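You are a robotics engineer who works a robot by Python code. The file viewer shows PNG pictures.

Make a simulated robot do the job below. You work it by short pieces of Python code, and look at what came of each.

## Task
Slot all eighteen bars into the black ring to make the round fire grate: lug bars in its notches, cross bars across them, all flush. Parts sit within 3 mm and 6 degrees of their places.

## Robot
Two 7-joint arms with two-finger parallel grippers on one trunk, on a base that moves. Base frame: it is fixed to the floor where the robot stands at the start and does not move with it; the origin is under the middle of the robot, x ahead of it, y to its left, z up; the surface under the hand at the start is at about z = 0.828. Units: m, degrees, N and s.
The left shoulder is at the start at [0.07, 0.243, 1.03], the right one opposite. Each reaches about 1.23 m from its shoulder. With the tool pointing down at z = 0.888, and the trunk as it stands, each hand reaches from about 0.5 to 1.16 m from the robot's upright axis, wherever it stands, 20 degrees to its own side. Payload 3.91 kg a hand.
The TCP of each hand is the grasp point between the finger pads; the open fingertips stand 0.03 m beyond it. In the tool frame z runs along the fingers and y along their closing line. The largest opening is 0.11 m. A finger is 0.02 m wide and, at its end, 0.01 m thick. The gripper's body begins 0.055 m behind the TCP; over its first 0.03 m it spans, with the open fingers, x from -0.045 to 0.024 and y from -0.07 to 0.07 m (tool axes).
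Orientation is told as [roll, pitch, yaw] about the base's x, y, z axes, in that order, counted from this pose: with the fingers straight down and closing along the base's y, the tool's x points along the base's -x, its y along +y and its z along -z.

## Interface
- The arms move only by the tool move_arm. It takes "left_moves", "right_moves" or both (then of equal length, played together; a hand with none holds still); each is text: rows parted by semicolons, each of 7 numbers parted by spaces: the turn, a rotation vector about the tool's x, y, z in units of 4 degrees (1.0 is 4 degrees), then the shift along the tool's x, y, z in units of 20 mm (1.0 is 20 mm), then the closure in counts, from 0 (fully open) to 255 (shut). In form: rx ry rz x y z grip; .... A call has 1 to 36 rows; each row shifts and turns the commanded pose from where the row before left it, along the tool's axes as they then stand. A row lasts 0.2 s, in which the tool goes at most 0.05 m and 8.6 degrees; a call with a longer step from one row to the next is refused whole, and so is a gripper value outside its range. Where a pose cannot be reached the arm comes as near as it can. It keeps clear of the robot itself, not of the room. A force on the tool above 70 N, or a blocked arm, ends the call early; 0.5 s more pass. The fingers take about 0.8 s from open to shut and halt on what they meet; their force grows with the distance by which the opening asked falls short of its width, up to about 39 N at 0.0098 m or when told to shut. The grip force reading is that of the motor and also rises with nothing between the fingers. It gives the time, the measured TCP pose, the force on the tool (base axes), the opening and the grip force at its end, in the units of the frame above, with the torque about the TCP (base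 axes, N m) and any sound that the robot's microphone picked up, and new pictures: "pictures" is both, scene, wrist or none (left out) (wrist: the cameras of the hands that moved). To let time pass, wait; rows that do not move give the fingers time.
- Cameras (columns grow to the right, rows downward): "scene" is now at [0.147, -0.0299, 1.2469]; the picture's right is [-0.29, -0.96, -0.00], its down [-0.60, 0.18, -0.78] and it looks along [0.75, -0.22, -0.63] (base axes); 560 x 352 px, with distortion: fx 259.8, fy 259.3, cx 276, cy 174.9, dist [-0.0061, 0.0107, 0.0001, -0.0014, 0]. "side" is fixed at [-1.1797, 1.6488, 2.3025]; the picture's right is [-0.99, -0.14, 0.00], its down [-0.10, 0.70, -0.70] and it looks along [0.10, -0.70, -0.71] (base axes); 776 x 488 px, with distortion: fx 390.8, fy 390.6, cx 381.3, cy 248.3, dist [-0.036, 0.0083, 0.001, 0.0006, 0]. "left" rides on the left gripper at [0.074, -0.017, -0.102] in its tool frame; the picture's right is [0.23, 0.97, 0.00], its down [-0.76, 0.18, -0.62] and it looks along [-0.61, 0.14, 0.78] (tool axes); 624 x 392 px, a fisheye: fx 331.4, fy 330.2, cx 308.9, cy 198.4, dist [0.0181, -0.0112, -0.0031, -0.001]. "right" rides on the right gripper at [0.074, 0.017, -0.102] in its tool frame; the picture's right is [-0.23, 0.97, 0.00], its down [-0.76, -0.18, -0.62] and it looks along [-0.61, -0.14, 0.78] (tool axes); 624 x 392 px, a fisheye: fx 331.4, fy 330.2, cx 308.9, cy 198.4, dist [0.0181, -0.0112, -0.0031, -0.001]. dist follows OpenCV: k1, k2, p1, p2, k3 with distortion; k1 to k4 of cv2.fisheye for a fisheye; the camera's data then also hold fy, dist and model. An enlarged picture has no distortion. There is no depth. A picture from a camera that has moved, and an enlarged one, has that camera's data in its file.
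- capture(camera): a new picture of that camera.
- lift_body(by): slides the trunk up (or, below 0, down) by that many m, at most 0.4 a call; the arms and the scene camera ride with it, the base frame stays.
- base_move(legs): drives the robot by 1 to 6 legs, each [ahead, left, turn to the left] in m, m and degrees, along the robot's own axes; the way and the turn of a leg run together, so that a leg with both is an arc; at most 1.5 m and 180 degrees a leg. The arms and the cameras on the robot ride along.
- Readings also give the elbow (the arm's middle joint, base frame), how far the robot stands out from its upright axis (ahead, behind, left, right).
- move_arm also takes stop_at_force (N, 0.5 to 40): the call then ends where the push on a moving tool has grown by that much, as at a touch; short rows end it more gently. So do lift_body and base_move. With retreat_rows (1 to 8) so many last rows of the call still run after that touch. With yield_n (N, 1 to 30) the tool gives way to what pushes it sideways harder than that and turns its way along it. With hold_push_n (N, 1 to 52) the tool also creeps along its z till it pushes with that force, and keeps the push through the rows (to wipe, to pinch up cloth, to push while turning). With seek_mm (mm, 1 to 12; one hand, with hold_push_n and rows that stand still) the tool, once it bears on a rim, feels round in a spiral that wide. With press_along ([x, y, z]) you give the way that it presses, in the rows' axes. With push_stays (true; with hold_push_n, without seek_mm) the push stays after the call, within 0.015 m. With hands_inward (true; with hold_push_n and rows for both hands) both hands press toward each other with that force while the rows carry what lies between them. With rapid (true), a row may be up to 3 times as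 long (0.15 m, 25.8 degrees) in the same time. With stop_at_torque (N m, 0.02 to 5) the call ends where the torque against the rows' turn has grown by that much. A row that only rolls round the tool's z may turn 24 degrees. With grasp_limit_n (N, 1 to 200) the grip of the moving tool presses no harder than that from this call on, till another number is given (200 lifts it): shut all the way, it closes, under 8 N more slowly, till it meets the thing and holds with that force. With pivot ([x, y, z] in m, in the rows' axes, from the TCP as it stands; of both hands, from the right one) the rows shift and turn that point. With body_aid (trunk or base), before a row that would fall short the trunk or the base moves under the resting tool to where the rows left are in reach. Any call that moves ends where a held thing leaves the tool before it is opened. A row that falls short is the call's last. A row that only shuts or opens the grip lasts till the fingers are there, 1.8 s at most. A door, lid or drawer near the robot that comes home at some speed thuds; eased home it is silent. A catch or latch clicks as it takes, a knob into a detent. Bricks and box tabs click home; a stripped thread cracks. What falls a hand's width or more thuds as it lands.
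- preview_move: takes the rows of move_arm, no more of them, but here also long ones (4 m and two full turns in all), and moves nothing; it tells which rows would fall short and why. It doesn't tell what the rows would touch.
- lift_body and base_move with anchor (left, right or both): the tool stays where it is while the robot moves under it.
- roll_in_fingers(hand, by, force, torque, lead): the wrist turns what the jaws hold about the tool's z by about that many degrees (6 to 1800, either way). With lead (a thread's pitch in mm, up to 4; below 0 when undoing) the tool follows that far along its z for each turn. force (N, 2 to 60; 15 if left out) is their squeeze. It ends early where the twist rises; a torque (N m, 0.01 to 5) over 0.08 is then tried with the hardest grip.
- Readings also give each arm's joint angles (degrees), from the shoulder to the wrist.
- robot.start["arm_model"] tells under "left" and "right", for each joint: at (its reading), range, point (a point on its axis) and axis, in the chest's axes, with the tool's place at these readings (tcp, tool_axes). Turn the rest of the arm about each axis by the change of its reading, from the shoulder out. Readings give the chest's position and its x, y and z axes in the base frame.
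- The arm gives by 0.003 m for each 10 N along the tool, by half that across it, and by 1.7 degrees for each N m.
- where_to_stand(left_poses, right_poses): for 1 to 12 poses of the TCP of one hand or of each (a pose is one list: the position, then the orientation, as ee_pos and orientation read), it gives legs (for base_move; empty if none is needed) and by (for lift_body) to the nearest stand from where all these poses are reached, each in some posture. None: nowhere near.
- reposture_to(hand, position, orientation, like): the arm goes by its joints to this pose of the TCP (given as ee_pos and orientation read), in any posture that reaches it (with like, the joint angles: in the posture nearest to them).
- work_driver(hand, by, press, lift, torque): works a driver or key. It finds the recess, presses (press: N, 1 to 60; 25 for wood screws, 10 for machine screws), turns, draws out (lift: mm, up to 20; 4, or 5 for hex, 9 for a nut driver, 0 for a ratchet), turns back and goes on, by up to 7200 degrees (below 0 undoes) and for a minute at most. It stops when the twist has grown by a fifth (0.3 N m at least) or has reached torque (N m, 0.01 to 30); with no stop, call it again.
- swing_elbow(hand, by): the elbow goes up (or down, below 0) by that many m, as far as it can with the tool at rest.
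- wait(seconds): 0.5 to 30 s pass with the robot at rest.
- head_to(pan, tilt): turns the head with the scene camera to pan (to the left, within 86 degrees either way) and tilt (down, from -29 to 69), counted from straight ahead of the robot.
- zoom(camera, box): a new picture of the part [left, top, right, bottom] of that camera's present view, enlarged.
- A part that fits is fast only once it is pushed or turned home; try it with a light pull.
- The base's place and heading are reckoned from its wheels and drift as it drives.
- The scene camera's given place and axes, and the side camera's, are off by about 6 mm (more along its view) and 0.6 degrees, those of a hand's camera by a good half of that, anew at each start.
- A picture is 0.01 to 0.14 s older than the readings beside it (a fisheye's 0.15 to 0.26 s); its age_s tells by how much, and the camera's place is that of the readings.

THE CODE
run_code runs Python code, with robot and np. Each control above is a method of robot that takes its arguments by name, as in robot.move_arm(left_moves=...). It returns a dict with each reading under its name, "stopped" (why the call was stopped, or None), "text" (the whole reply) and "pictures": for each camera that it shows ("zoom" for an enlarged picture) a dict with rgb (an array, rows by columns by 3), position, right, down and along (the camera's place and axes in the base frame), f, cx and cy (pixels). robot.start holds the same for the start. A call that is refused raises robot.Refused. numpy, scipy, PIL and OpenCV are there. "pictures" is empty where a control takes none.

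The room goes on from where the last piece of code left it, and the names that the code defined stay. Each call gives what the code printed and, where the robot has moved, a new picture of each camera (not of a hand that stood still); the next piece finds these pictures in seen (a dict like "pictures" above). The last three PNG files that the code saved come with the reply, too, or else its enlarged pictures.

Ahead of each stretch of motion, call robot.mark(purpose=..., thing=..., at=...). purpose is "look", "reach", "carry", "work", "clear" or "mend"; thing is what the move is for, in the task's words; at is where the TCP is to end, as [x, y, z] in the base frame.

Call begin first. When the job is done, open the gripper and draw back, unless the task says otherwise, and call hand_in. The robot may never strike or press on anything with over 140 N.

Request:
begin()

```text
The code runs in /workdir/runs/start0.
t: 0.0
left_ee_pos: [0.7402, -0.0195, 1.1717]
left_orientation: [0.1, 0.0, 0.1]
left_force: [0.3, 0.0, -0.1]
left_ft_torque: [-0.02, 0.0, -0.04]
left_opening: 0.1101
left_gripper_force: 0.1
left_joint angles: [103.7, 21.9, -71.2, 90.6, -76.3, 113.0, -106.3]
left_elbow: [0.5692, 0.408, 1.1631]
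right_ee_pos: [0.5708, -0.4733, 1.1655]
right_orientation: [-0.1, 0.1, -0.1]
right_force: [0.5, 1.1, 0.4]
right_ft_torque: [-0.03, 0.0, 0.02]
right_opening: 0.1097
right_gripper_force: 0.0
right_joint angles: [-3.5, 119.6, 23.4, 113.6, -55.7, 93.6, -148.1]
right_elbow: [0.12, -0.7073, 1.3077]
trunk travel left (down, up): [-0.475, 0.465]
robot x, y, heading: [0.0013, 0.0006, 0.2]
stands out: [0.797, 0.27, 0.498, 0.809]
chest position: [0.0086, -0.0039, 1.0289]
chest axes: [[1.0, 0.0, -0.0082], [0.0, 1.0, 0.0031], [0.0082, -0.0031, 1.0]]
head pan, tilt: [-16.7, 38.4]
at 0 s; pictures: scene, right, left, side
```

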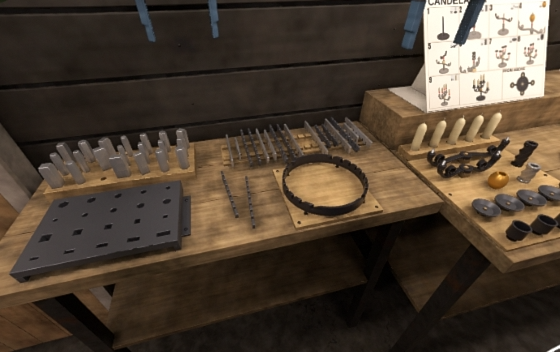

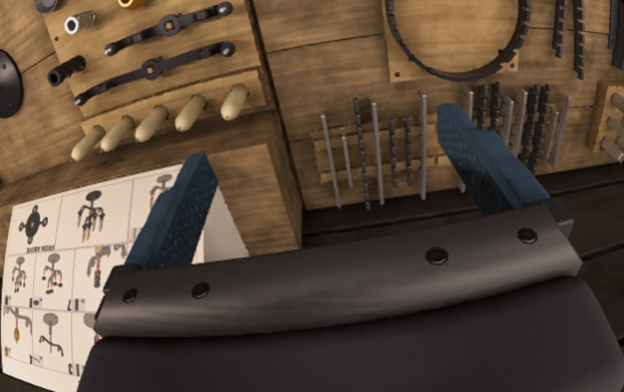

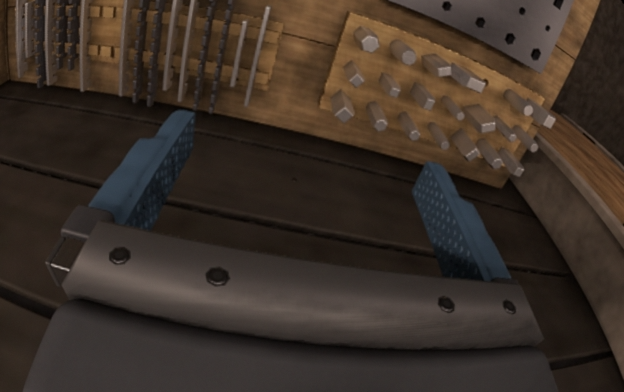

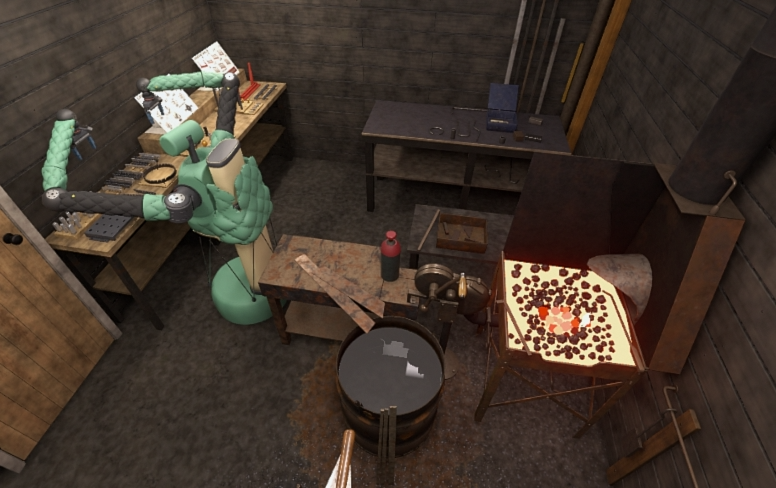

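```python
from PIL import Image
import cv2, os
print(robot.start.keys())
print(robot.start['arm_model'])
def save(pic,name): Image.fromarray(pic['rgb']).save(name)
z=robot.zoom(camera='scene',box=[200,105,400,235]); save(z['pictures']['zoom'],'a.png')
print({k:v for k,v in z['pictures']['zoom'].items() if k!='rgb'}, z['pictures']['zoom']['rgb'].shape)
z=robot.zoom(camera='scene',box=[270,140,385,225]); save(z['pictures']['zoom'],'b.png')
z=robot.zoom(camera='scene',box=[210,110,310,175]); save(z['pictures']['zoom'],'c.png')
```

```text
dict_keys(['stopped', 'text', 't', 'left_ee_pos', 'left_orientation', 'left_force', 'left_ft_torque', 'left_opening', 'left_gripper_force', 'left_joint angles', 'left_elbow', 'right_ee_pos', 'right_orientation', 'right_force', 'right_ft_torque', 'right_opening', 'right_gripper_force', 'right_joint angles', 'right_elbow', 'trunk travel left (down, up)', 'robot x, y, heading', 'stands out', 'chest position', 'chest axes', 'head pan, tilt', 'pictures', 'arm_model'])
{'left': {'at': [103.74, 21.88, -71.2, 90.63, -76.26, 113.01, -106.3], 'range': [[-66.0, 170.0], [-23.0, 147.0], [-147.0, 147.0], [2.0, 144.0], [-164.0, 164.0], [-115.0, 115.0], [-172.0, 172.0]], 'point': [[0.0616, 0.1591, 0.0007], [0.0616, 0.2457, 0.0005], [0.2075, 0.3063, 0.0372], [0.5578, 0.4151, 0.138], [0.6317, 0.2878, 0.2103], [0.7176, -0.0114, 0.3458], [0.7185, -0.0116, 0.2908]], 'axis': [[0.0, -1.0, 0.0031], [-0.2455, 0.003, 0.9694], [-0.8996, -0.3734, -0.2266], [0.3488, -0.3018, -0.8873], [-0.253, 0.8813, -0.3992], [0.9594, 0.2816, 0.0136], [-0.0156, 0.005, 0.9999]], 'slides': [False, False, False, False, False, False, False], 'tcp': [0.7206, -0.0123, 0.1559], 'tool_axes': [[-0.9999, -0.0011, -0.0156], [-0.001, 1.0, -0.005], [0.0156, -0.005, -0.9999]]}, 'right': {'at': [-3.51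, 119.61, 23.42, 113.57, -55.69, 93.58, -148.11], 'range': [[-66.0, 170.0], [-23.0, 147.0], [-147.0, 147.0], [2.0, 144.0], [-164.0, 164.0], [-115.0, 115.0], [-172.0, 172.0]], 'point': [[0.0616, -0.1527, 0.0017], [0.0616, -0.2393, 0.002], [0.0658, -0.3801, 0.0825], [0.1104, -0.7013, 0.2812], [0.2603, -0.6436, 0.3141], [0.5476, -0.4644, 0.3388], [0.5485, -0.4647, 0.2839]], 'axis': [[0.0, -1.0, 0.0031], [-0.9986, 0.0002, 0.053], [0.0262, -0.8679, 0.496], [-0.3547, 0.4559, 0.8163], [0.8462, 0.5279, 0.0728], [-0.5285, 0.8489, -0.0132], [0.0158, -0.0056, -0.9999]], 'slides': [False, False, False, False, False, False, False], 'tcp': [0.5506, -0.4655, 0.1489], 'tool_axes': [[-0.9999, -0.0003, -0.0158], [-0.0002, 1.0, -0.0056], [0.0158, -0.0056, -0.9999]]}}
{'position': array([ 0.147 , -0.0299,  1.2469]), 'right': array([-2.866e-01, -9.580e-01, -6.000e-04]), 'down': array([-0.6015,  0.1805, -0.7782]), 'along': array([ 0.7457, -0.2227, -0.628 ]), 'f': 696.3, 'cx': 214.9, 'cy': 188.1, 'age_s': 0.028} (350, 560, 3)
at 0 s; pictures: a.png, b.png, c.png
```

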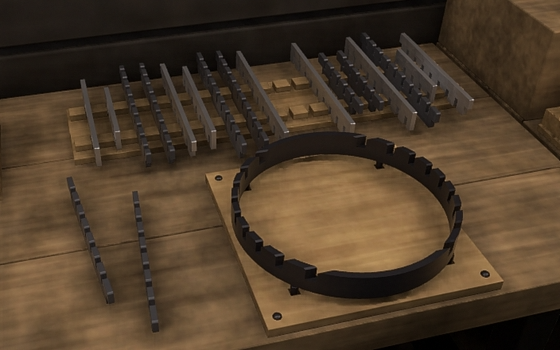

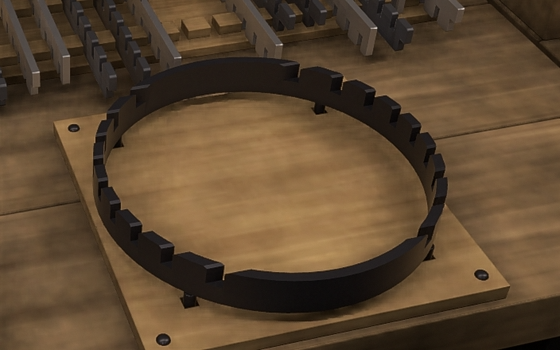

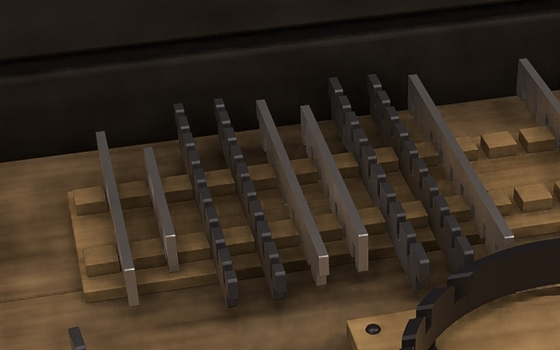

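```python
z=robot.zoom(camera='scene',box=[290,105,384,164]); save(z['pictures']['zoom'],'a.png')
z=robot.zoom(camera='scene',box=[190,165,284,235]); save(z['pictures']['zoom'],'b.png')
z=robot.zoom(camera='right',box=[300,60,450,220]); save(z['pictures']['zoom'],'c.png')
print({k:v for k,v in z['pictures']['zoom'].items() if k!='rgb'}, z['pictures']['zoom']['rgb'].shape)
print({k:v for k,v in robot.start['pictures']['right'].items() if k!='rgb'})
print({k:v for k,v in robot.start['pictures']['scene'].items() if k!='rgb'})
```

```text
{'position': array([ 0.4988, -0.4554,  1.2658]), 'right': array([0.2276, 0.9737, 0.0022]), 'down': array([ 0.7616, -0.1794,  0.6227]), 'along': array([ 0.6068, -0.1401, -0.7824]), 'f': 1146.7, 'cx': 52.1, 'cy': 543.9, 'age_s': 0.236} (624, 624, 3)
{'position': array([ 0.4988, -0.4554,  1.2658]), 'right': array([0.2276, 0.9737, 0.0022]), 'down': array([ 0.7616, -0.1794,  0.6227]), 'along': array([ 0.6068, -0.1401, -0.7824]), 'f': 331.4, 'cx': 308.9, 'cy': 198.4, 'fy': 330.2, 'dist': array([ 0.0181, -0.0112, -0.0031, -0.001 ]), 'model': 'fisheye', 'age_s': 0.236}
{'position': array([ 0.147 , -0.0299,  1.2469]), 'right': array([-2.866e-01, -9.580e-01, -6.000e-04]), 'down': array([-0.6015,  0.1805, -0.7782]), 'along': array([ 0.7457, -0.2227, -0.628 ]), 'f': 259.8, 'cx': 276.0, 'cy': 174.9, 'fy': 259.3, 'dist': array([-0.0061,  0.0107,  0.0001, -0.0014,  0.    ]), 'model': 'radial', 'age_s': 0.028}
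at 0 s; pictures: a.png, b.png, c.png
```

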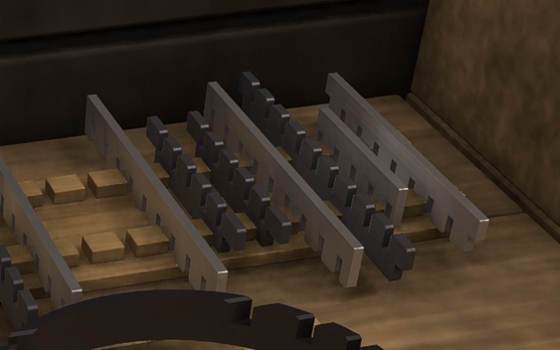

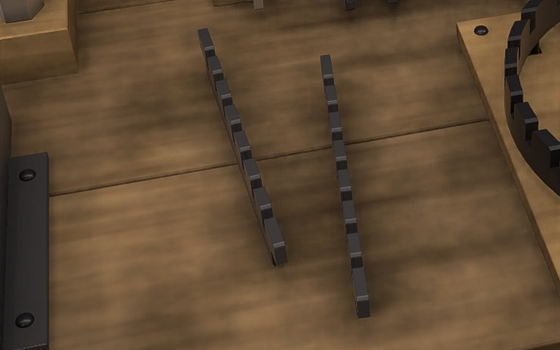

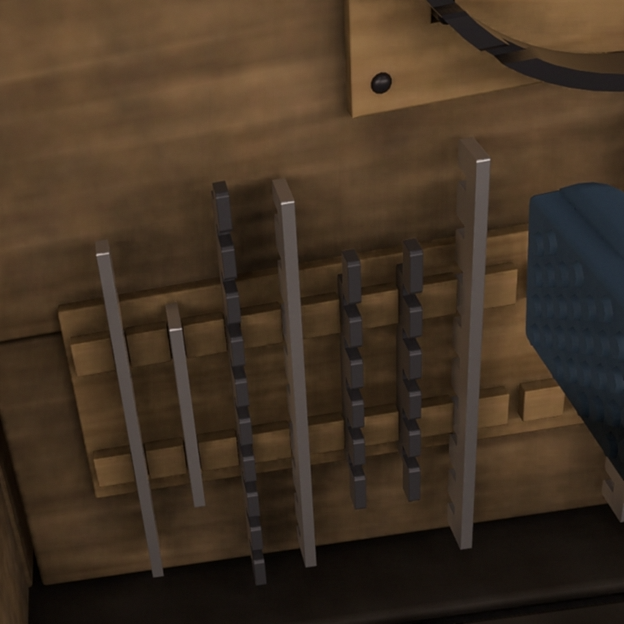

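```python
z=robot.zoom(camera='right',box=[370,0,624,110]); save(z['pictures']['zoom'],'a.png')
z=robot.zoom(camera='left',box=[110,0,300,125]); save(z['pictures']['zoom'],'b.png')
z=robot.zoom(camera='left',box=[0,0,150,110]); save(z['pictures']['zoom'],'c.png')
```

```text
at 0 s; pictures: a.png, b.png, c.png
```

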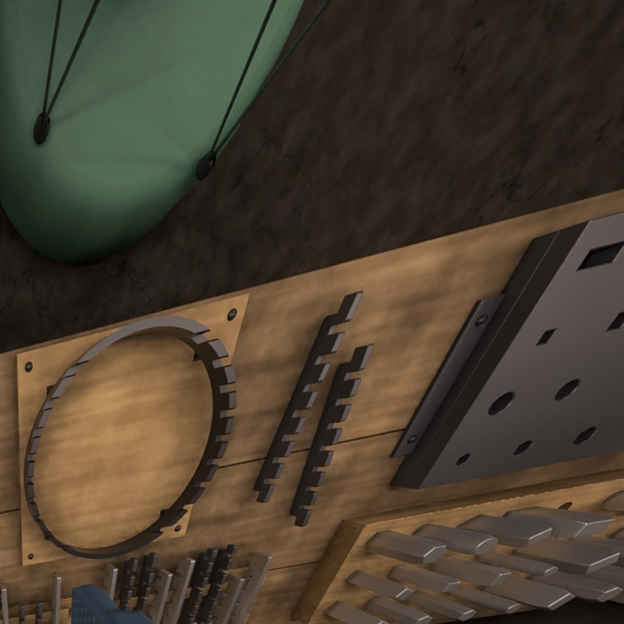

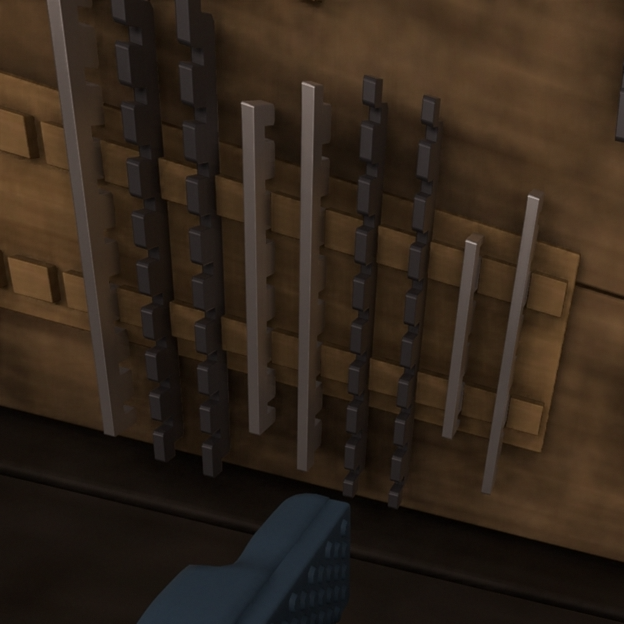

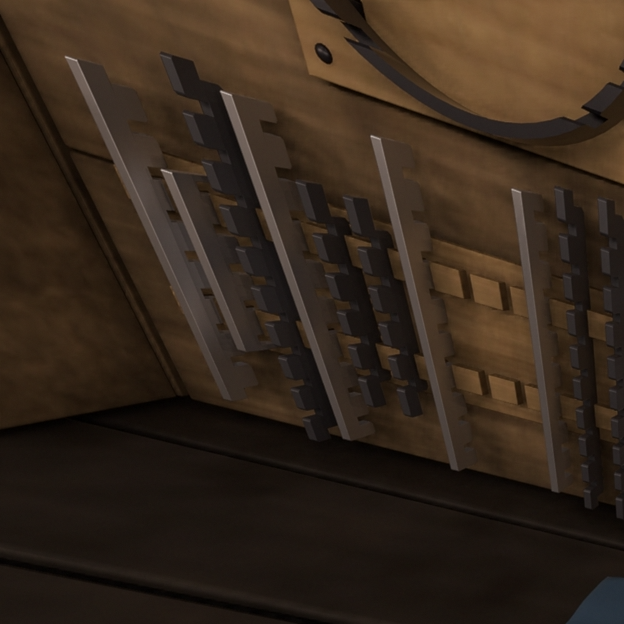

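```python
lib = r'''
import numpy as np, cv2
from PIL import Image, ImageDraw
from scipy.spatial.transform import Rotation as Rot
def save(pic,name):
    Image.fromarray(pic['rgb'] if isinstance(pic,dict) else pic).save(name)
def camR(p):
    R=np.array([p['right'],p['down'],p['along']],float)
    u,s,vt=np.linalg.svd(R); return u@vt
def proj(p,P):
    P=np.asarray(P,float); sh=P.shape[:-1]
    q=(P.reshape(-1,3)-p['position'])@camR(p).T
    f=p['f']; fy=p.get('fy',f); m=p.get('model')
    if m=='fisheye':
        r=np.hypot(q[:,0],q[:,1]); th=np.arctan2(r,q[:,2]); k=p['dist']
        td=th*(1+k[0]*th**2+k[1]*th**4+k[2]*th**6+k[3]*th**8)
        x=td*q[:,0]/np.maximum(r,1e-12); y=td*q[:,1]/np.maximum(r,1e-12)
    else:
        zz=np.maximum(q[:,2],1e-6)
        x=q[:,0]/zz; y=q[:,1]/zz
        if m=='radial':
            k=p['dist']; r2=x*x+y*y; g=1+k[0]*r2+k[1]*r2**2+k[4]*r2**3
            x,y=x*g+2*k[2]*x*y+k[3]*(r2+2*x*x), y*g+k[2]*(r2+2*y*y)+2*k[3]*x*y
    return np.stack([f*x+p['cx'],fy*y+p['cy']],-1).reshape(sh+(2,))
def ray(p,u,v):
    f=p['f']; fy=p.get('fy',f); m=p.get('model')
    K=np.array([[f,0,p['cx']],[0,fy,p['cy']],[0,0,1.]])
    pt=np.array([[[u,v]]],float)
    if m=='fisheye': x,y=cv2.fisheye.undistortPoints(pt,K,np.array(p['dist'],float))[0,0]
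    elif m=='radial': x,y=cv2.undistortPoints(pt,K,np.array(p['dist'],float))[0,0]
    else: x,y=(u-p['cx'])/f,(v-p['cy'])/fy
    d=np.array([x,y,1])@camR(p); return d/np.linalg.norm(d)
def onz(p,u,v,z):
    d=ray(p,u,v); return p['position']+d*(z-p['position'][2])/d[2]
def tri(obs):
    A=np.zeros((3,3)); b=np.zeros(3); L=[]
    for p,u,v in obs:
        d=ray(p,u,v); M=np.eye(3)-np.outer(d,d); A+=M; b+=M@p['position']; L.append((M,p['position']))
    X=np.linalg.solve(A,b)
    return X,[round(float(np.linalg.norm(M@(X-c)))*1000,2) for M,c in L]
def warp(pics,G):
    # G: HxWx3 world points
    if isinstance(pics,dict): pics=[pics]
    out=np.zeros(G.shape[:2]+(3,),np.uint8); best=np.full(G.shape[:2],-1e9)
    for p in pics:
        uv=proj(p,G).astype(np.float32); h,w=p['rgb'].shape[:2]
        m=np.minimum(np.minimum(uv[...,0],w-1-uv[...,0]),np.minimum(uv[...,1],h-1-uv[...,1]))
        im=cv2.remap(p['rgb'],uv[...,0],uv[...,1],cv2.INTER_CUBIC)
        k=(m>0)&(m>best); out[k]=im[k]; best[k]=m[k]
    return out
def ortho(pics,z,x0,x1,y0,y1,res=0.0005,grid=0.02,gain=1.0,gamma=1.0):
    # image: up = +x, left = +y
    xs=np.arange(x1,x0,-res); ys=np.arange(y1,y0,-res)
    G=np.stack(list(np.meshgrid(xs,ys,indexing='ij'))+[np.full((len(xs),len(ys)),z)],-1)
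    im=warp(pics,G); im=np.clip(255*(im/255.*gain)**gamma,0,255).astype(np.uint8)
    if grid:
        for x in np.arange(np.ceil(x0/grid)*grid,x1,grid):
            r=int(round((x1-x)/res)); cv2.line(im,(0,r),(8,r),(0,255,255),1); cv2.putText(im,'%.2f'%x,(10,r+4),0,0.35,(0,255,255),1)
        for y in np.arange(np.ceil(y0/grid)*grid,y1,grid):
            c=int(round((y1-y)/res)); cv2.line(im,(c,0),(c,8),(0,255,255),1); cv2.putText(im,'%.2f'%y,(c-16,20),0,0.35,(0,255,255),1)
    return im
def bright(im,gamma=0.6,gain=1.0):
    if isinstance(im,dict): im=im['rgb']
    return np.clip(255*(im/255.*gain)**gamma,0,255).astype(np.uint8)
'''
open('lib.py','w').write(lib); exec(lib)
def tiles(cam,box,w,h):
    L=[]
    xs=np.linspace(box[0],box[2]-w,max(1,int(np.ceil((box[2]-box[0]-w)/(w*0.85)))+1))
    ys=np.linspace(box[1],box[3]-h,max(1,int(np.ceil((box[3]-box[1]-h)/(h*0.85)))+1))
    for x in xs:
        for y in ys:
            L.append(robot.zoom(camera=cam,box=[int(x),int(y),int(x+w),int(y+h)])['pictures']['zoom'])
    return L
S0=tiles('scene',[200,105,400,235],94,59)
print(len(S0),S0[0]['f'])
R0=tiles('right',[300,0,624,220],104,104)
L0=tiles('left',[0,0,312,130],104,104)
save(ortho(S0,0.865,0.42,0.82,-0.45,0.05,gamma=0.7),'a.png')
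save(ortho(R0,0.865,0.42,0.82,-0.45,0.05,gamma=0.7),'b.png')
save(ortho(L0,0.865,0.42,0.82,-0.45,0.05,gamma=0.7),'c.png')
```

```text
9 1537.1
at 0 s; pictures: a.png, b.png, c.png
```

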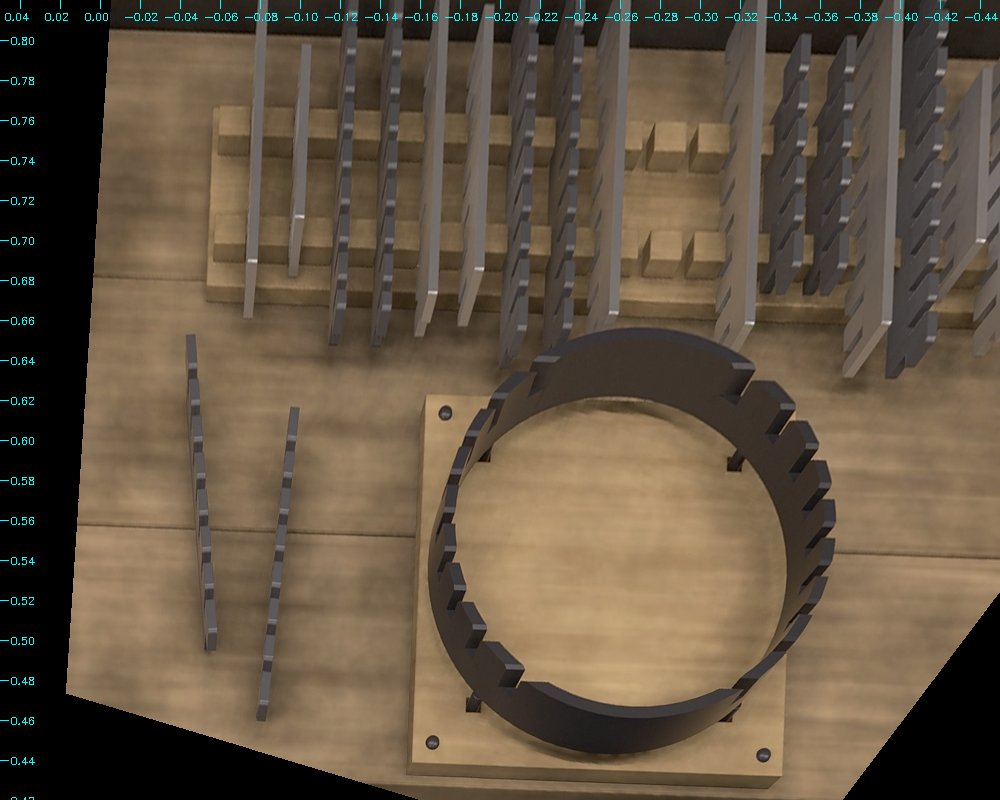

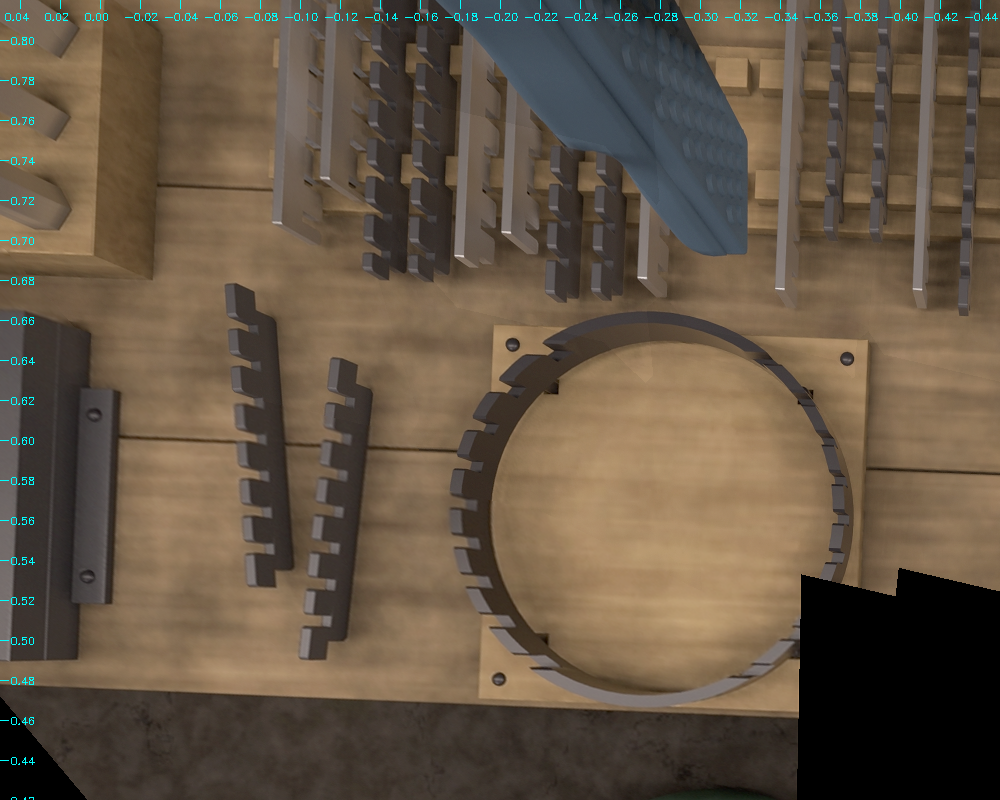

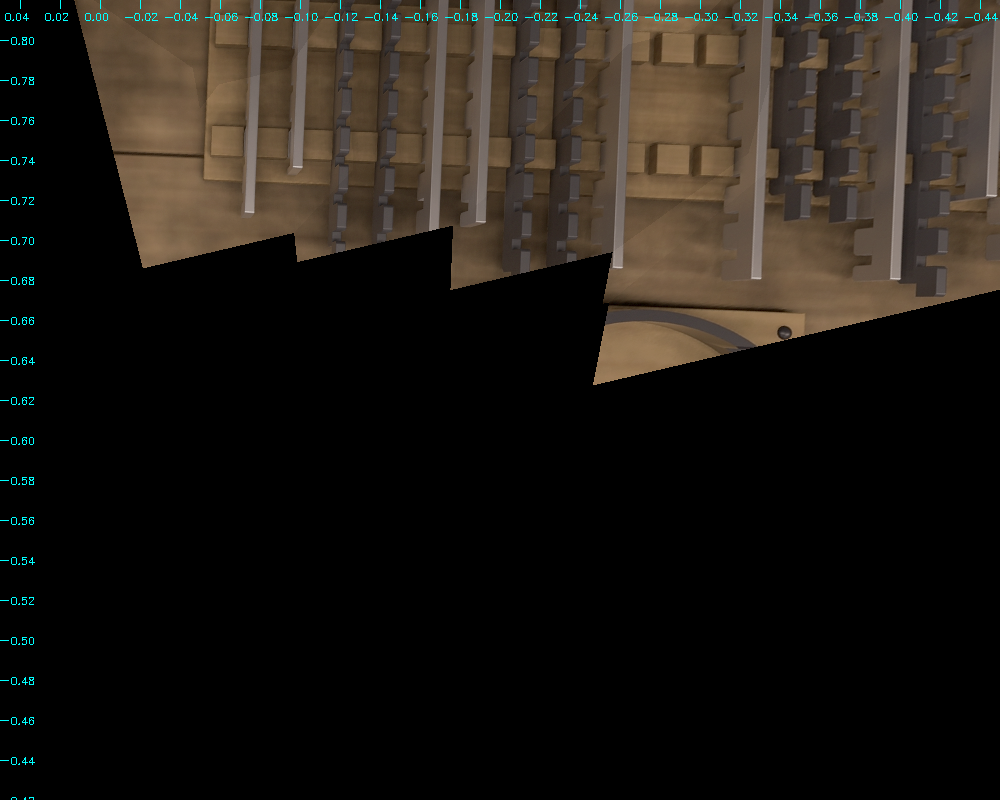

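```python
def tri_pts(L):
    A=np.zeros((3,3)); b=np.zeros(3); Q=[]
    for c,P in L:
        d=np.array(P)-c; d/=np.linalg.norm(d); M=np.eye(3)-np.outer(d,d); A+=M; b+=M@c; Q.append((M,c))
    X=np.linalg.solve(A,b); return X.round(4),[round(float(np.linalg.norm(M@(X-c)))*1000,2) for M,c in Q]
o=lambda c,r:[0.82-r*0.0005,0.05-c*0.0005,0.865]
cs,cr,cl=S0[0]['position'],R0[0]['position'],L0[0]['position']
print('screw FL',tri_pts([(cs,o(445,413)),(cr,o(513,344))]))
print('screw NL',tri_pts([(cs,o(432,742)),(cr,o(499,679))]))
print('screw FR',tri_pts([(cl,o(784,332)),(cr,o(847,358))]))
print('bar end 1',tri_pts([(cs,o(252,261)),(cr,o(277,223)),(cl,o(249,213))]))
print('bar end 2',tri_pts([(cs,o(299,217)),(cr,o(325,179)),(cl,o(296,168))]))
print('bar end 9',tri_pts([(cs,o(614,314)),(cr,o(642,278)),(cl,o(618,267))]))
print('bar end 10',tri_pts([(cs,o(750,324)),(cr,o(780,289)),(cl,o(756,278))]))
print('bar end 13',tri_pts([(cs,o(887,323)),(cr,o(918,290)),(cl,o(896,279))]))
print('loose1 far',tri_pts([(cs,o(191,336)),(cr,o(229,284))]))
print('loose1 near',tri_pts([(cs,o(212,630)),(cr,o(251,586))]))
print('loose2 far',tri_pts([(cs,o(294,408)),(cr,o(336,358))]))
print('loose2 near',tri_pts([(cs,o(262,706)),(cr,o(304,659))]))
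print('ring notch far L',tri_pts([(cs,o(533,360)),(cr,o(543,344))]))
save(ortho(S0,0.872,0.43,0.68,-0.40,-0.13,res=0.00025,gamma=0.6),'a.png')
save(ortho(R0,0.872,0.43,0.68,-0.40,-0.13,res=0.00025,gamma=0.6),'b.png')
```

```text
screw FL (array([ 0.6601, -0.1855,  0.8287]), [1.71, 1.71])
screw NL (array([ 0.4781, -0.178 ,  0.8298]), [1.19, 1.19])
screw FR (array([ 0.6529, -0.3667,  0.8317]), [0.12, 0.12])
bar end 1 (array([ 0.7151, -0.0765,  0.8492]), [2.44, 2.02, 0.59])
bar end 2 (array([ 0.7383, -0.101 ,  0.8489]), [2.42, 1.86, 0.72])
bar end 9 (array([ 0.6866, -0.2661,  0.8501]), [2.15, 1.94, 1.12])
bar end 10 (array([ 0.681 , -0.3372,  0.8501]), [1.89, 1.65, 1.25])
bar end 13 (array([ 0.6805, -0.4085,  0.8507]), [1.76, 1.3, 1.63])
loose1 far (array([ 0.686 , -0.0453,  0.8422]), [2.61, 2.61])
loose1 near (array([ 0.5274, -0.0566,  0.8432]), [1.7, 1.7])
loose2 far (array([ 0.6477, -0.1003,  0.8415]), [2.05, 2.05])
loose2 near (array([ 0.4888, -0.0832,  0.8415]), [1.92, 1.92])
ring notch far L (array([ 0.6492, -0.2191,  0.8591]), [1.18, 1.18])
at 0 s; pictures: a.png, b.png
```

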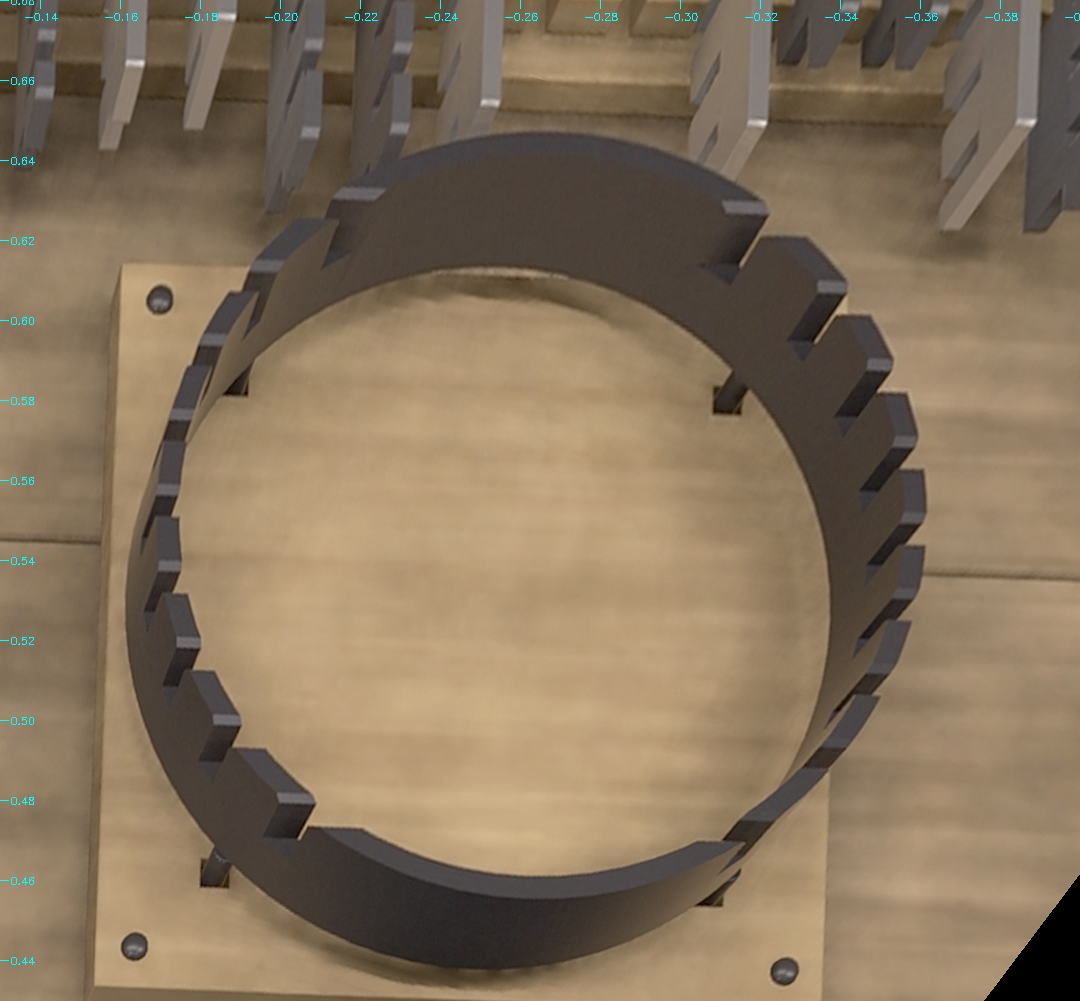

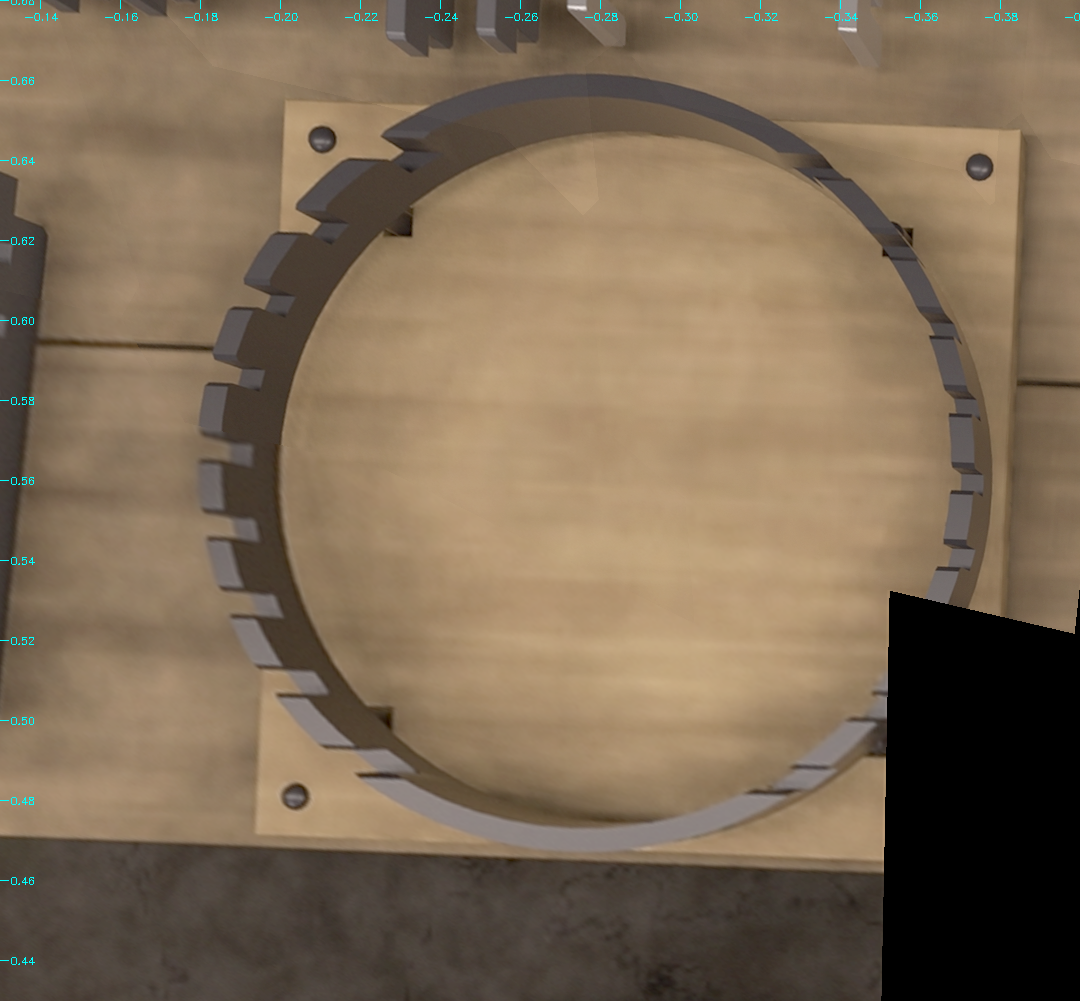

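```python
save(ortho(L0,0.850,0.66,0.89,-0.52,-0.04,res=0.00035,gamma=0.6),'a.png')
save(ortho(R0,0.850,0.66,0.89,-0.52,-0.04,res=0.00035,gamma=0.6),'b.png')
save(ortho(S0,0.850,0.66,0.89,-0.52,-0.04,res=0.00035,gamma=0.6),'c.png')
```

```text
at 0 s; pictures: a.png, b.png, c.png
```

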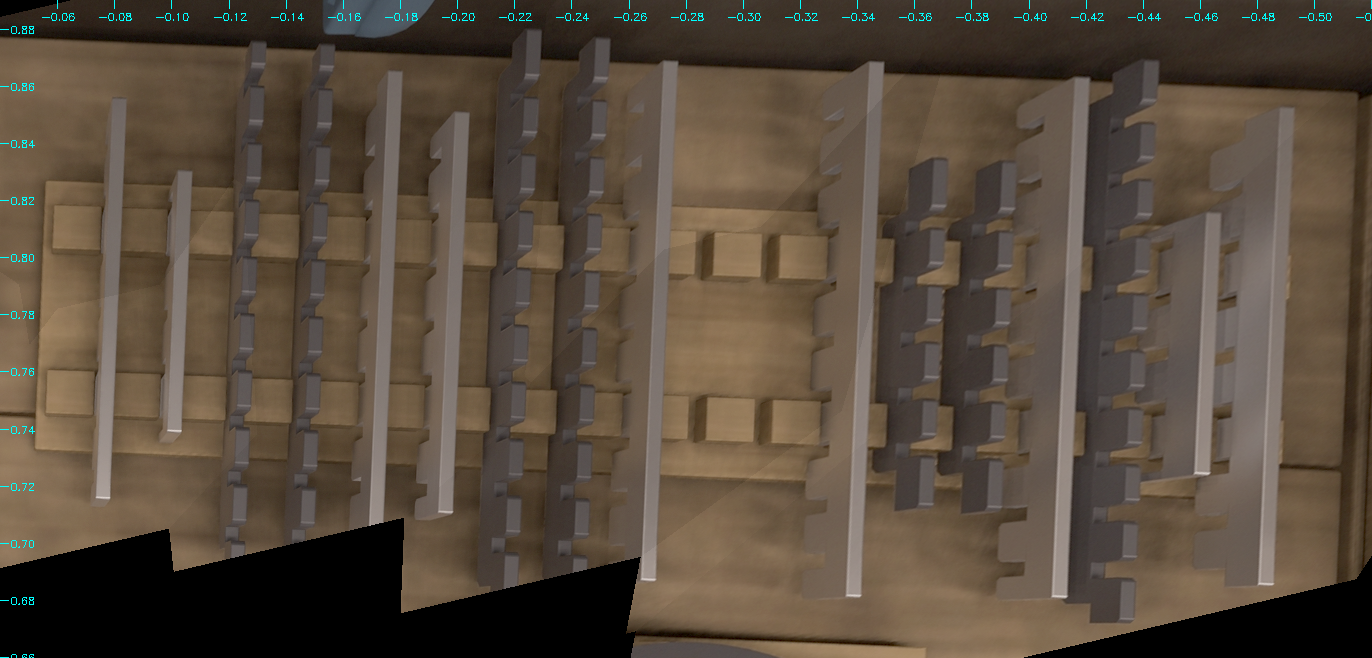

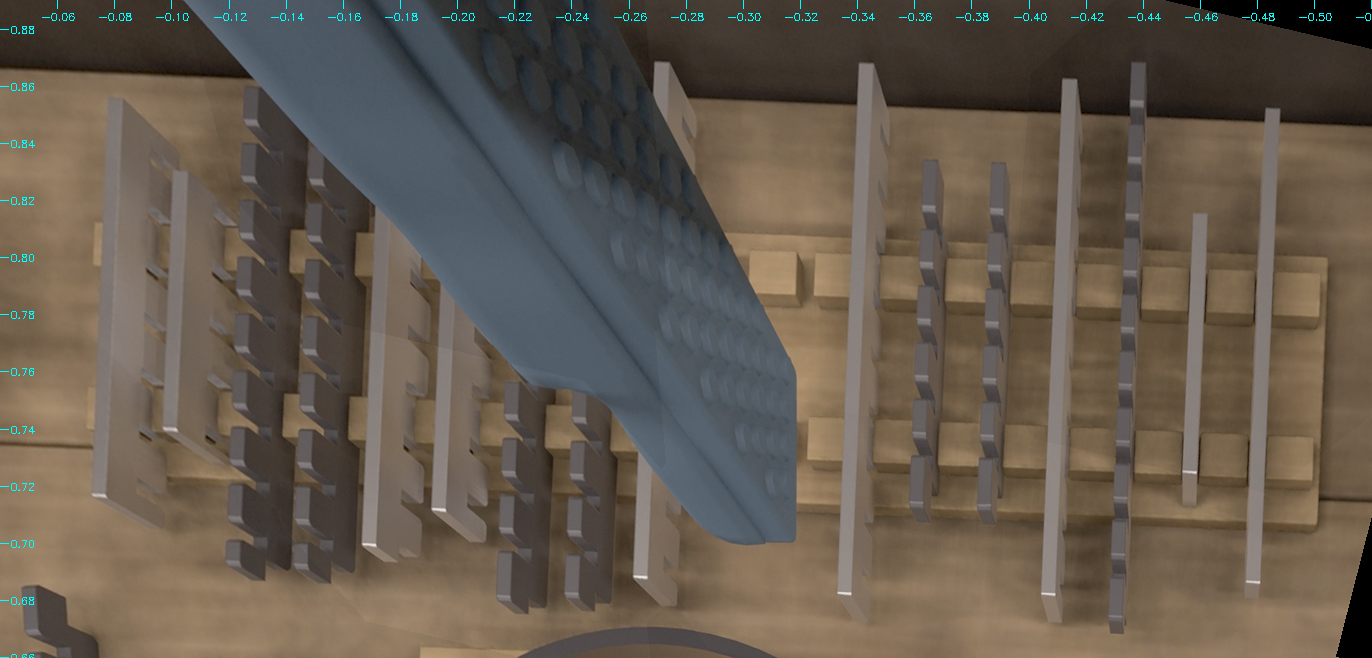

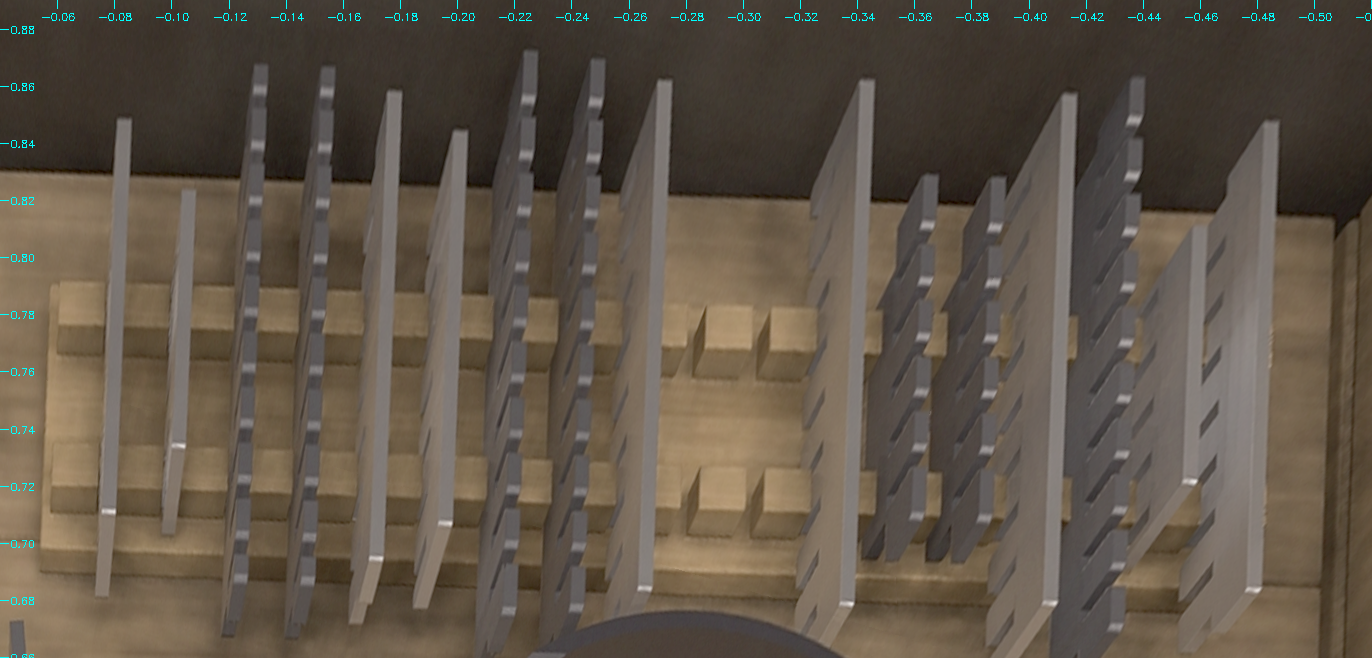

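```python
side=robot.start['pictures']['side']; sc=robot.start['pictures']['scene']
for nm,(u,v) in dict(doorR=(122,336),doorL=(22,462)).items(): print(nm,onz(side,u,v,0).round(3))
for nm,(u,v) in dict(tableL=(0,238),tableFL=(50,170),boxbase=(361,122),boxbase2=(393,152),back=(200,145)).items(): print(nm,onz(sc,u,v,0.818).round(3))
r0=robot.start['pictures']['right']
print('box top corner',tri([(sc,391,113),(r0,288,143)]))
z=robot.zoom(camera='side',box=[0,60,300,360]); save(bright(z['pictures']['zoom']),'a.png')
z=robot.zoom(camera='scene',box=[340,70,480,170]); save(bright(z['pictures']['zoom']),'b.png')
z=robot.zoom(camera='right',box=[90,130,250,290]); save(bright(z['pictures']['zoom']),'c.png')
print(robot.start['right_ee_pos'],robot.start['right_orientation'])
p=robot.preview_move(left_moves='0 0 0 6 11 0 0'); print(p)
```

```text
doorR [0.792 0.483 0.   ]
doorL [0.867 1.305 0.   ]
tableL [0.622 0.405 0.818]
tableFL [0.851 0.392 0.818]
boxbase [ 0.855 -0.554  0.818]
boxbase2 [ 0.66  -0.545  0.818]
back [ 0.863 -0.001  0.818]
box top corner (array([ 0.6749993 , -0.51574215,  0.93700178]), [5.49, 5.49])
[0.5708, -0.4733, 1.1655] [-0.1, 0.1, -0.1]
{'stopped': None, 'text': 'every row is in reach', 'every row is in reach': '', 'pictures': {}}
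at 0 s; pictures: scene, side, a.png, b.png, c.png
```

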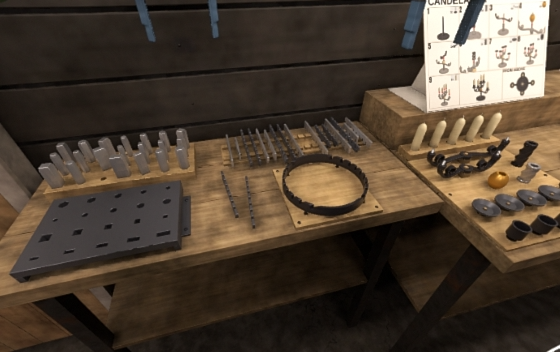

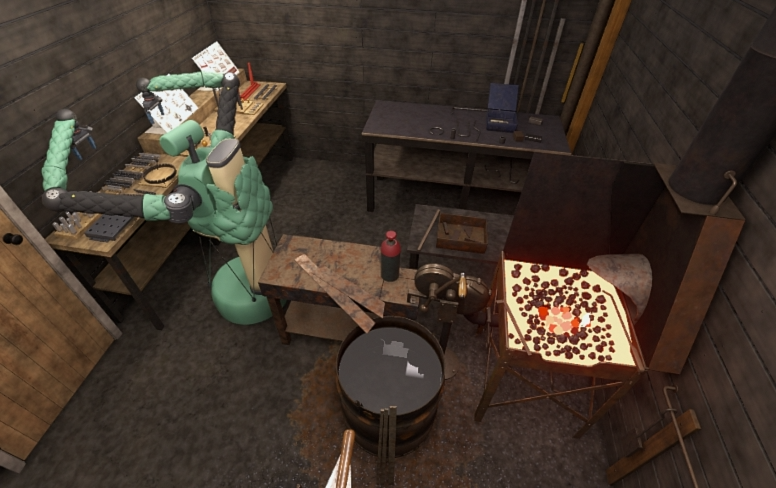

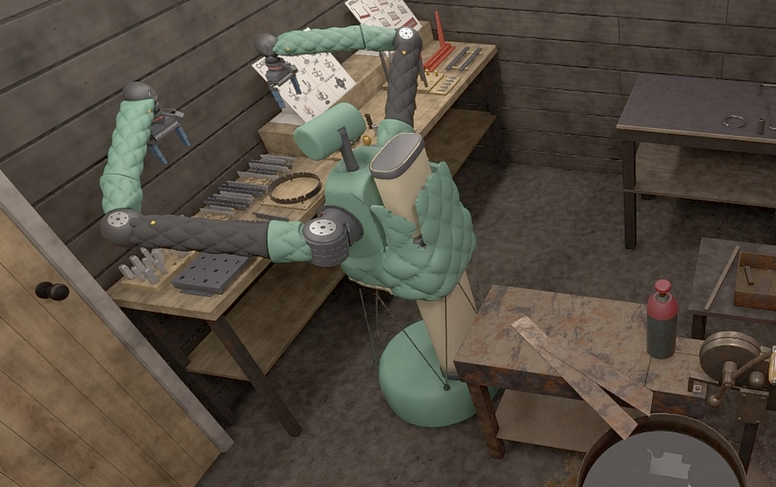

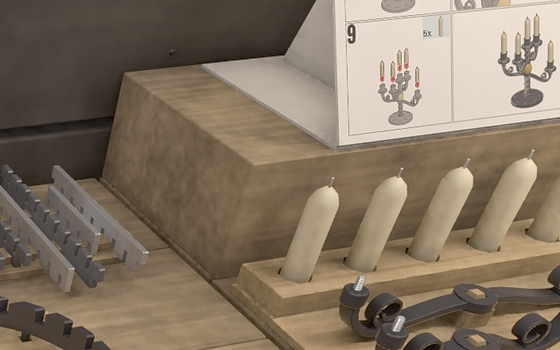

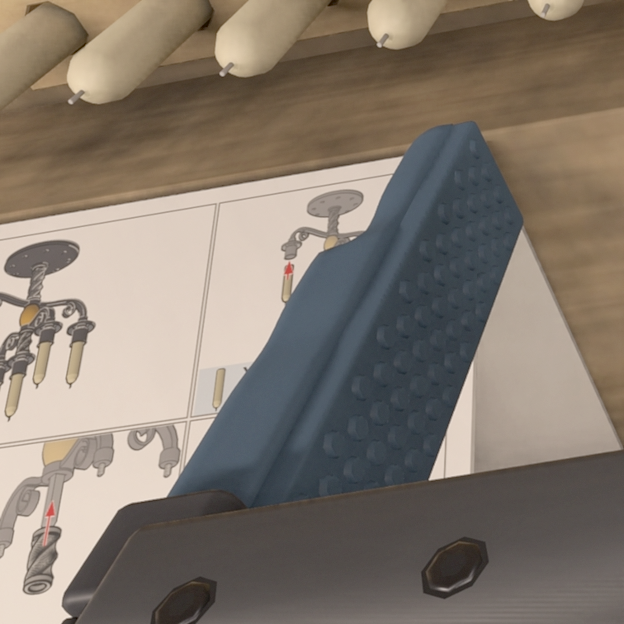

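```python
zf=z['pictures']['zoom']
zb=robot.zoom(camera='scene',box=[340,70,480,170])['pictures']['zoom']
b0=onz(zb,103,180,0.818); b1=onz(zb,215,281,0.818); print(b0,b1)
for b,(u,v) in ((b0,(125,72)),(b1,(253,165))):
    print(tri_pts([(zb['position'],zb['position']+ray(zb,u,v)),(b+[0,0,1],b)]))
lib2=r'''
R0m=np.diag([-1.,1,-1])
def Rof(o): return Rot.from_euler('xyz',o,degrees=True).as_matrix()@R0m
def oof(R): return Rot.from_matrix(R@R0m.T).as_euler('xyz',degrees=True)
def pose(r,h='right'): return np.array(r[h+'_ee_pos'],float),Rof(r[h+'_orientation'])
def to_rows(p0,Ra,L):
    rows=[]; p=np.array(p0,float); R=Ra.copy()
    for q,Q,g in L:
        rv=np.degrees(Rot.from_matrix(R.T@Q).as_rotvec())/4; sh=R.T@(np.array(q)-p)/0.02
        rows.append(' '.join('%.5f'%v for v in list(rv)+list(sh))+' %d'%g); p=np.array(q,float); R=Q
    return '; '.join(rows)
'''
open('lib2.py','w').write(lib2); exec(lib2)
p,R=pose(robot.start)
def intool(pic,p,R):
    q=dict(pic); q['position']=R.T@(pic['position']-p)
    for k in('right','down','along'): q[k]=R.T@pic[k]
    return q
zt=intool(zf,p,R); print({k:v for k,v in zt.items() if k!='rgb'})
def onx(p,u,v,x):
    d=ray(p,u,v); return p['position']+d*(x-p['position'][0])/d[0]
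for nm,(u,v,x) in dict(tip=(475,122,.01),tipfar=(523,222,-.01),padback=(452,124,.01),back1=(428,128,.01),back2=(408,152,.01),back3=(365,232,.01),back4=(318,254,.01),back5=(265,350,.01),back6=(170,495,.01),inner=(280,503,.01)).items(): print(nm,onx(zt,u,v,x).round(4))
```

```text
[ 0.86037079 -0.55116622  0.818     ] [ 0.66921485 -0.54557898  0.818     ]
(array([ 0.8609, -0.5505,  0.9291]), [0.87, 0.87])
(array([ 0.6694, -0.5454,  0.9258]), [0.22, 0.22])
{'position': array([ 0.07220608,  0.01759945, -0.100205  ]), 'right': array([-0.22589604,  0.97408974, -0.00429438]), 'down': array([-0.76082398, -0.17915935, -0.6237171 ]), 'along': array([-0.60840822, -0.13767682,  0.7815808 ]), 'f': 1012.1, 'cx': 805.6, 'cy': 267.3, 'age_s': 0.236}
tip [ 0.01   -0.0453  0.0274]
tipfar [-0.01   -0.047   0.0302]
padback [ 0.01   -0.0492  0.0283]
back1 [ 0.01   -0.0531  0.0287]
back2 [ 0.01   -0.0542  0.0225]
back3 [ 0.01   -0.0539  0.0034]
back4 [ 0.01   -0.0592  0.0004]
back5 [ 0.01   -0.0585 -0.0173]
back6 [ 0.01   -0.0594 -0.0374]
inner [ 0.01   -0.0462 -0.0408]
at 0 s; pictures: 045_zoom.png
```

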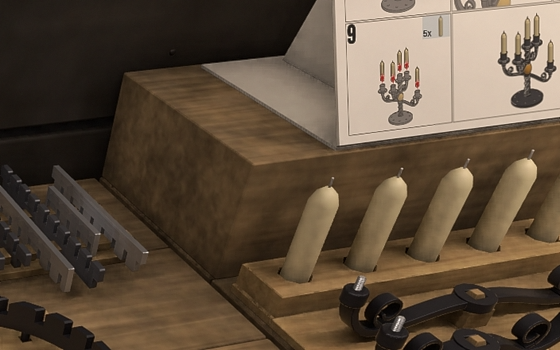

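```python
pl,Rl=pose(robot.start,'left')
print({k:v for k,v in intool(robot.start['pictures']['left'],pl,Rl).items() if k!='rgb'})
zf1=robot.zoom(camera='right',box=[160,130,264,234])['pictures']['zoom']; save(bright(zf1),'a.png')
zf2=robot.zoom(camera='right',box=[410,85,514,189])['pictures']['zoom']; save(bright(zf2),'b.png')
r=robot.capture(camera='right'); print(r.keys()); print(r['text'])
```

```text
{'position': array([ 0.07433113, -0.01759312, -0.10153086]), 'right': array([2.27100574e-01, 9.73897936e-01, 7.99772911e-04]), 'down': array([-0.76231038,  0.17825598, -0.62218983]), 'along': array([-0.60604883,  0.14067635,  0.78284672]), 'f': 331.4, 'cx': 308.9, 'cy': 198.4, 'fy': 330.2, 'dist': array([ 0.0181, -0.0112, -0.0031, -0.001 ]), 'model': 'fisheye', 'age_s': 0.154}
dict_keys(['stopped', 'text', 'taken', 'pictures'])
taken
at 0 s; pictures: a.png, b.png
```

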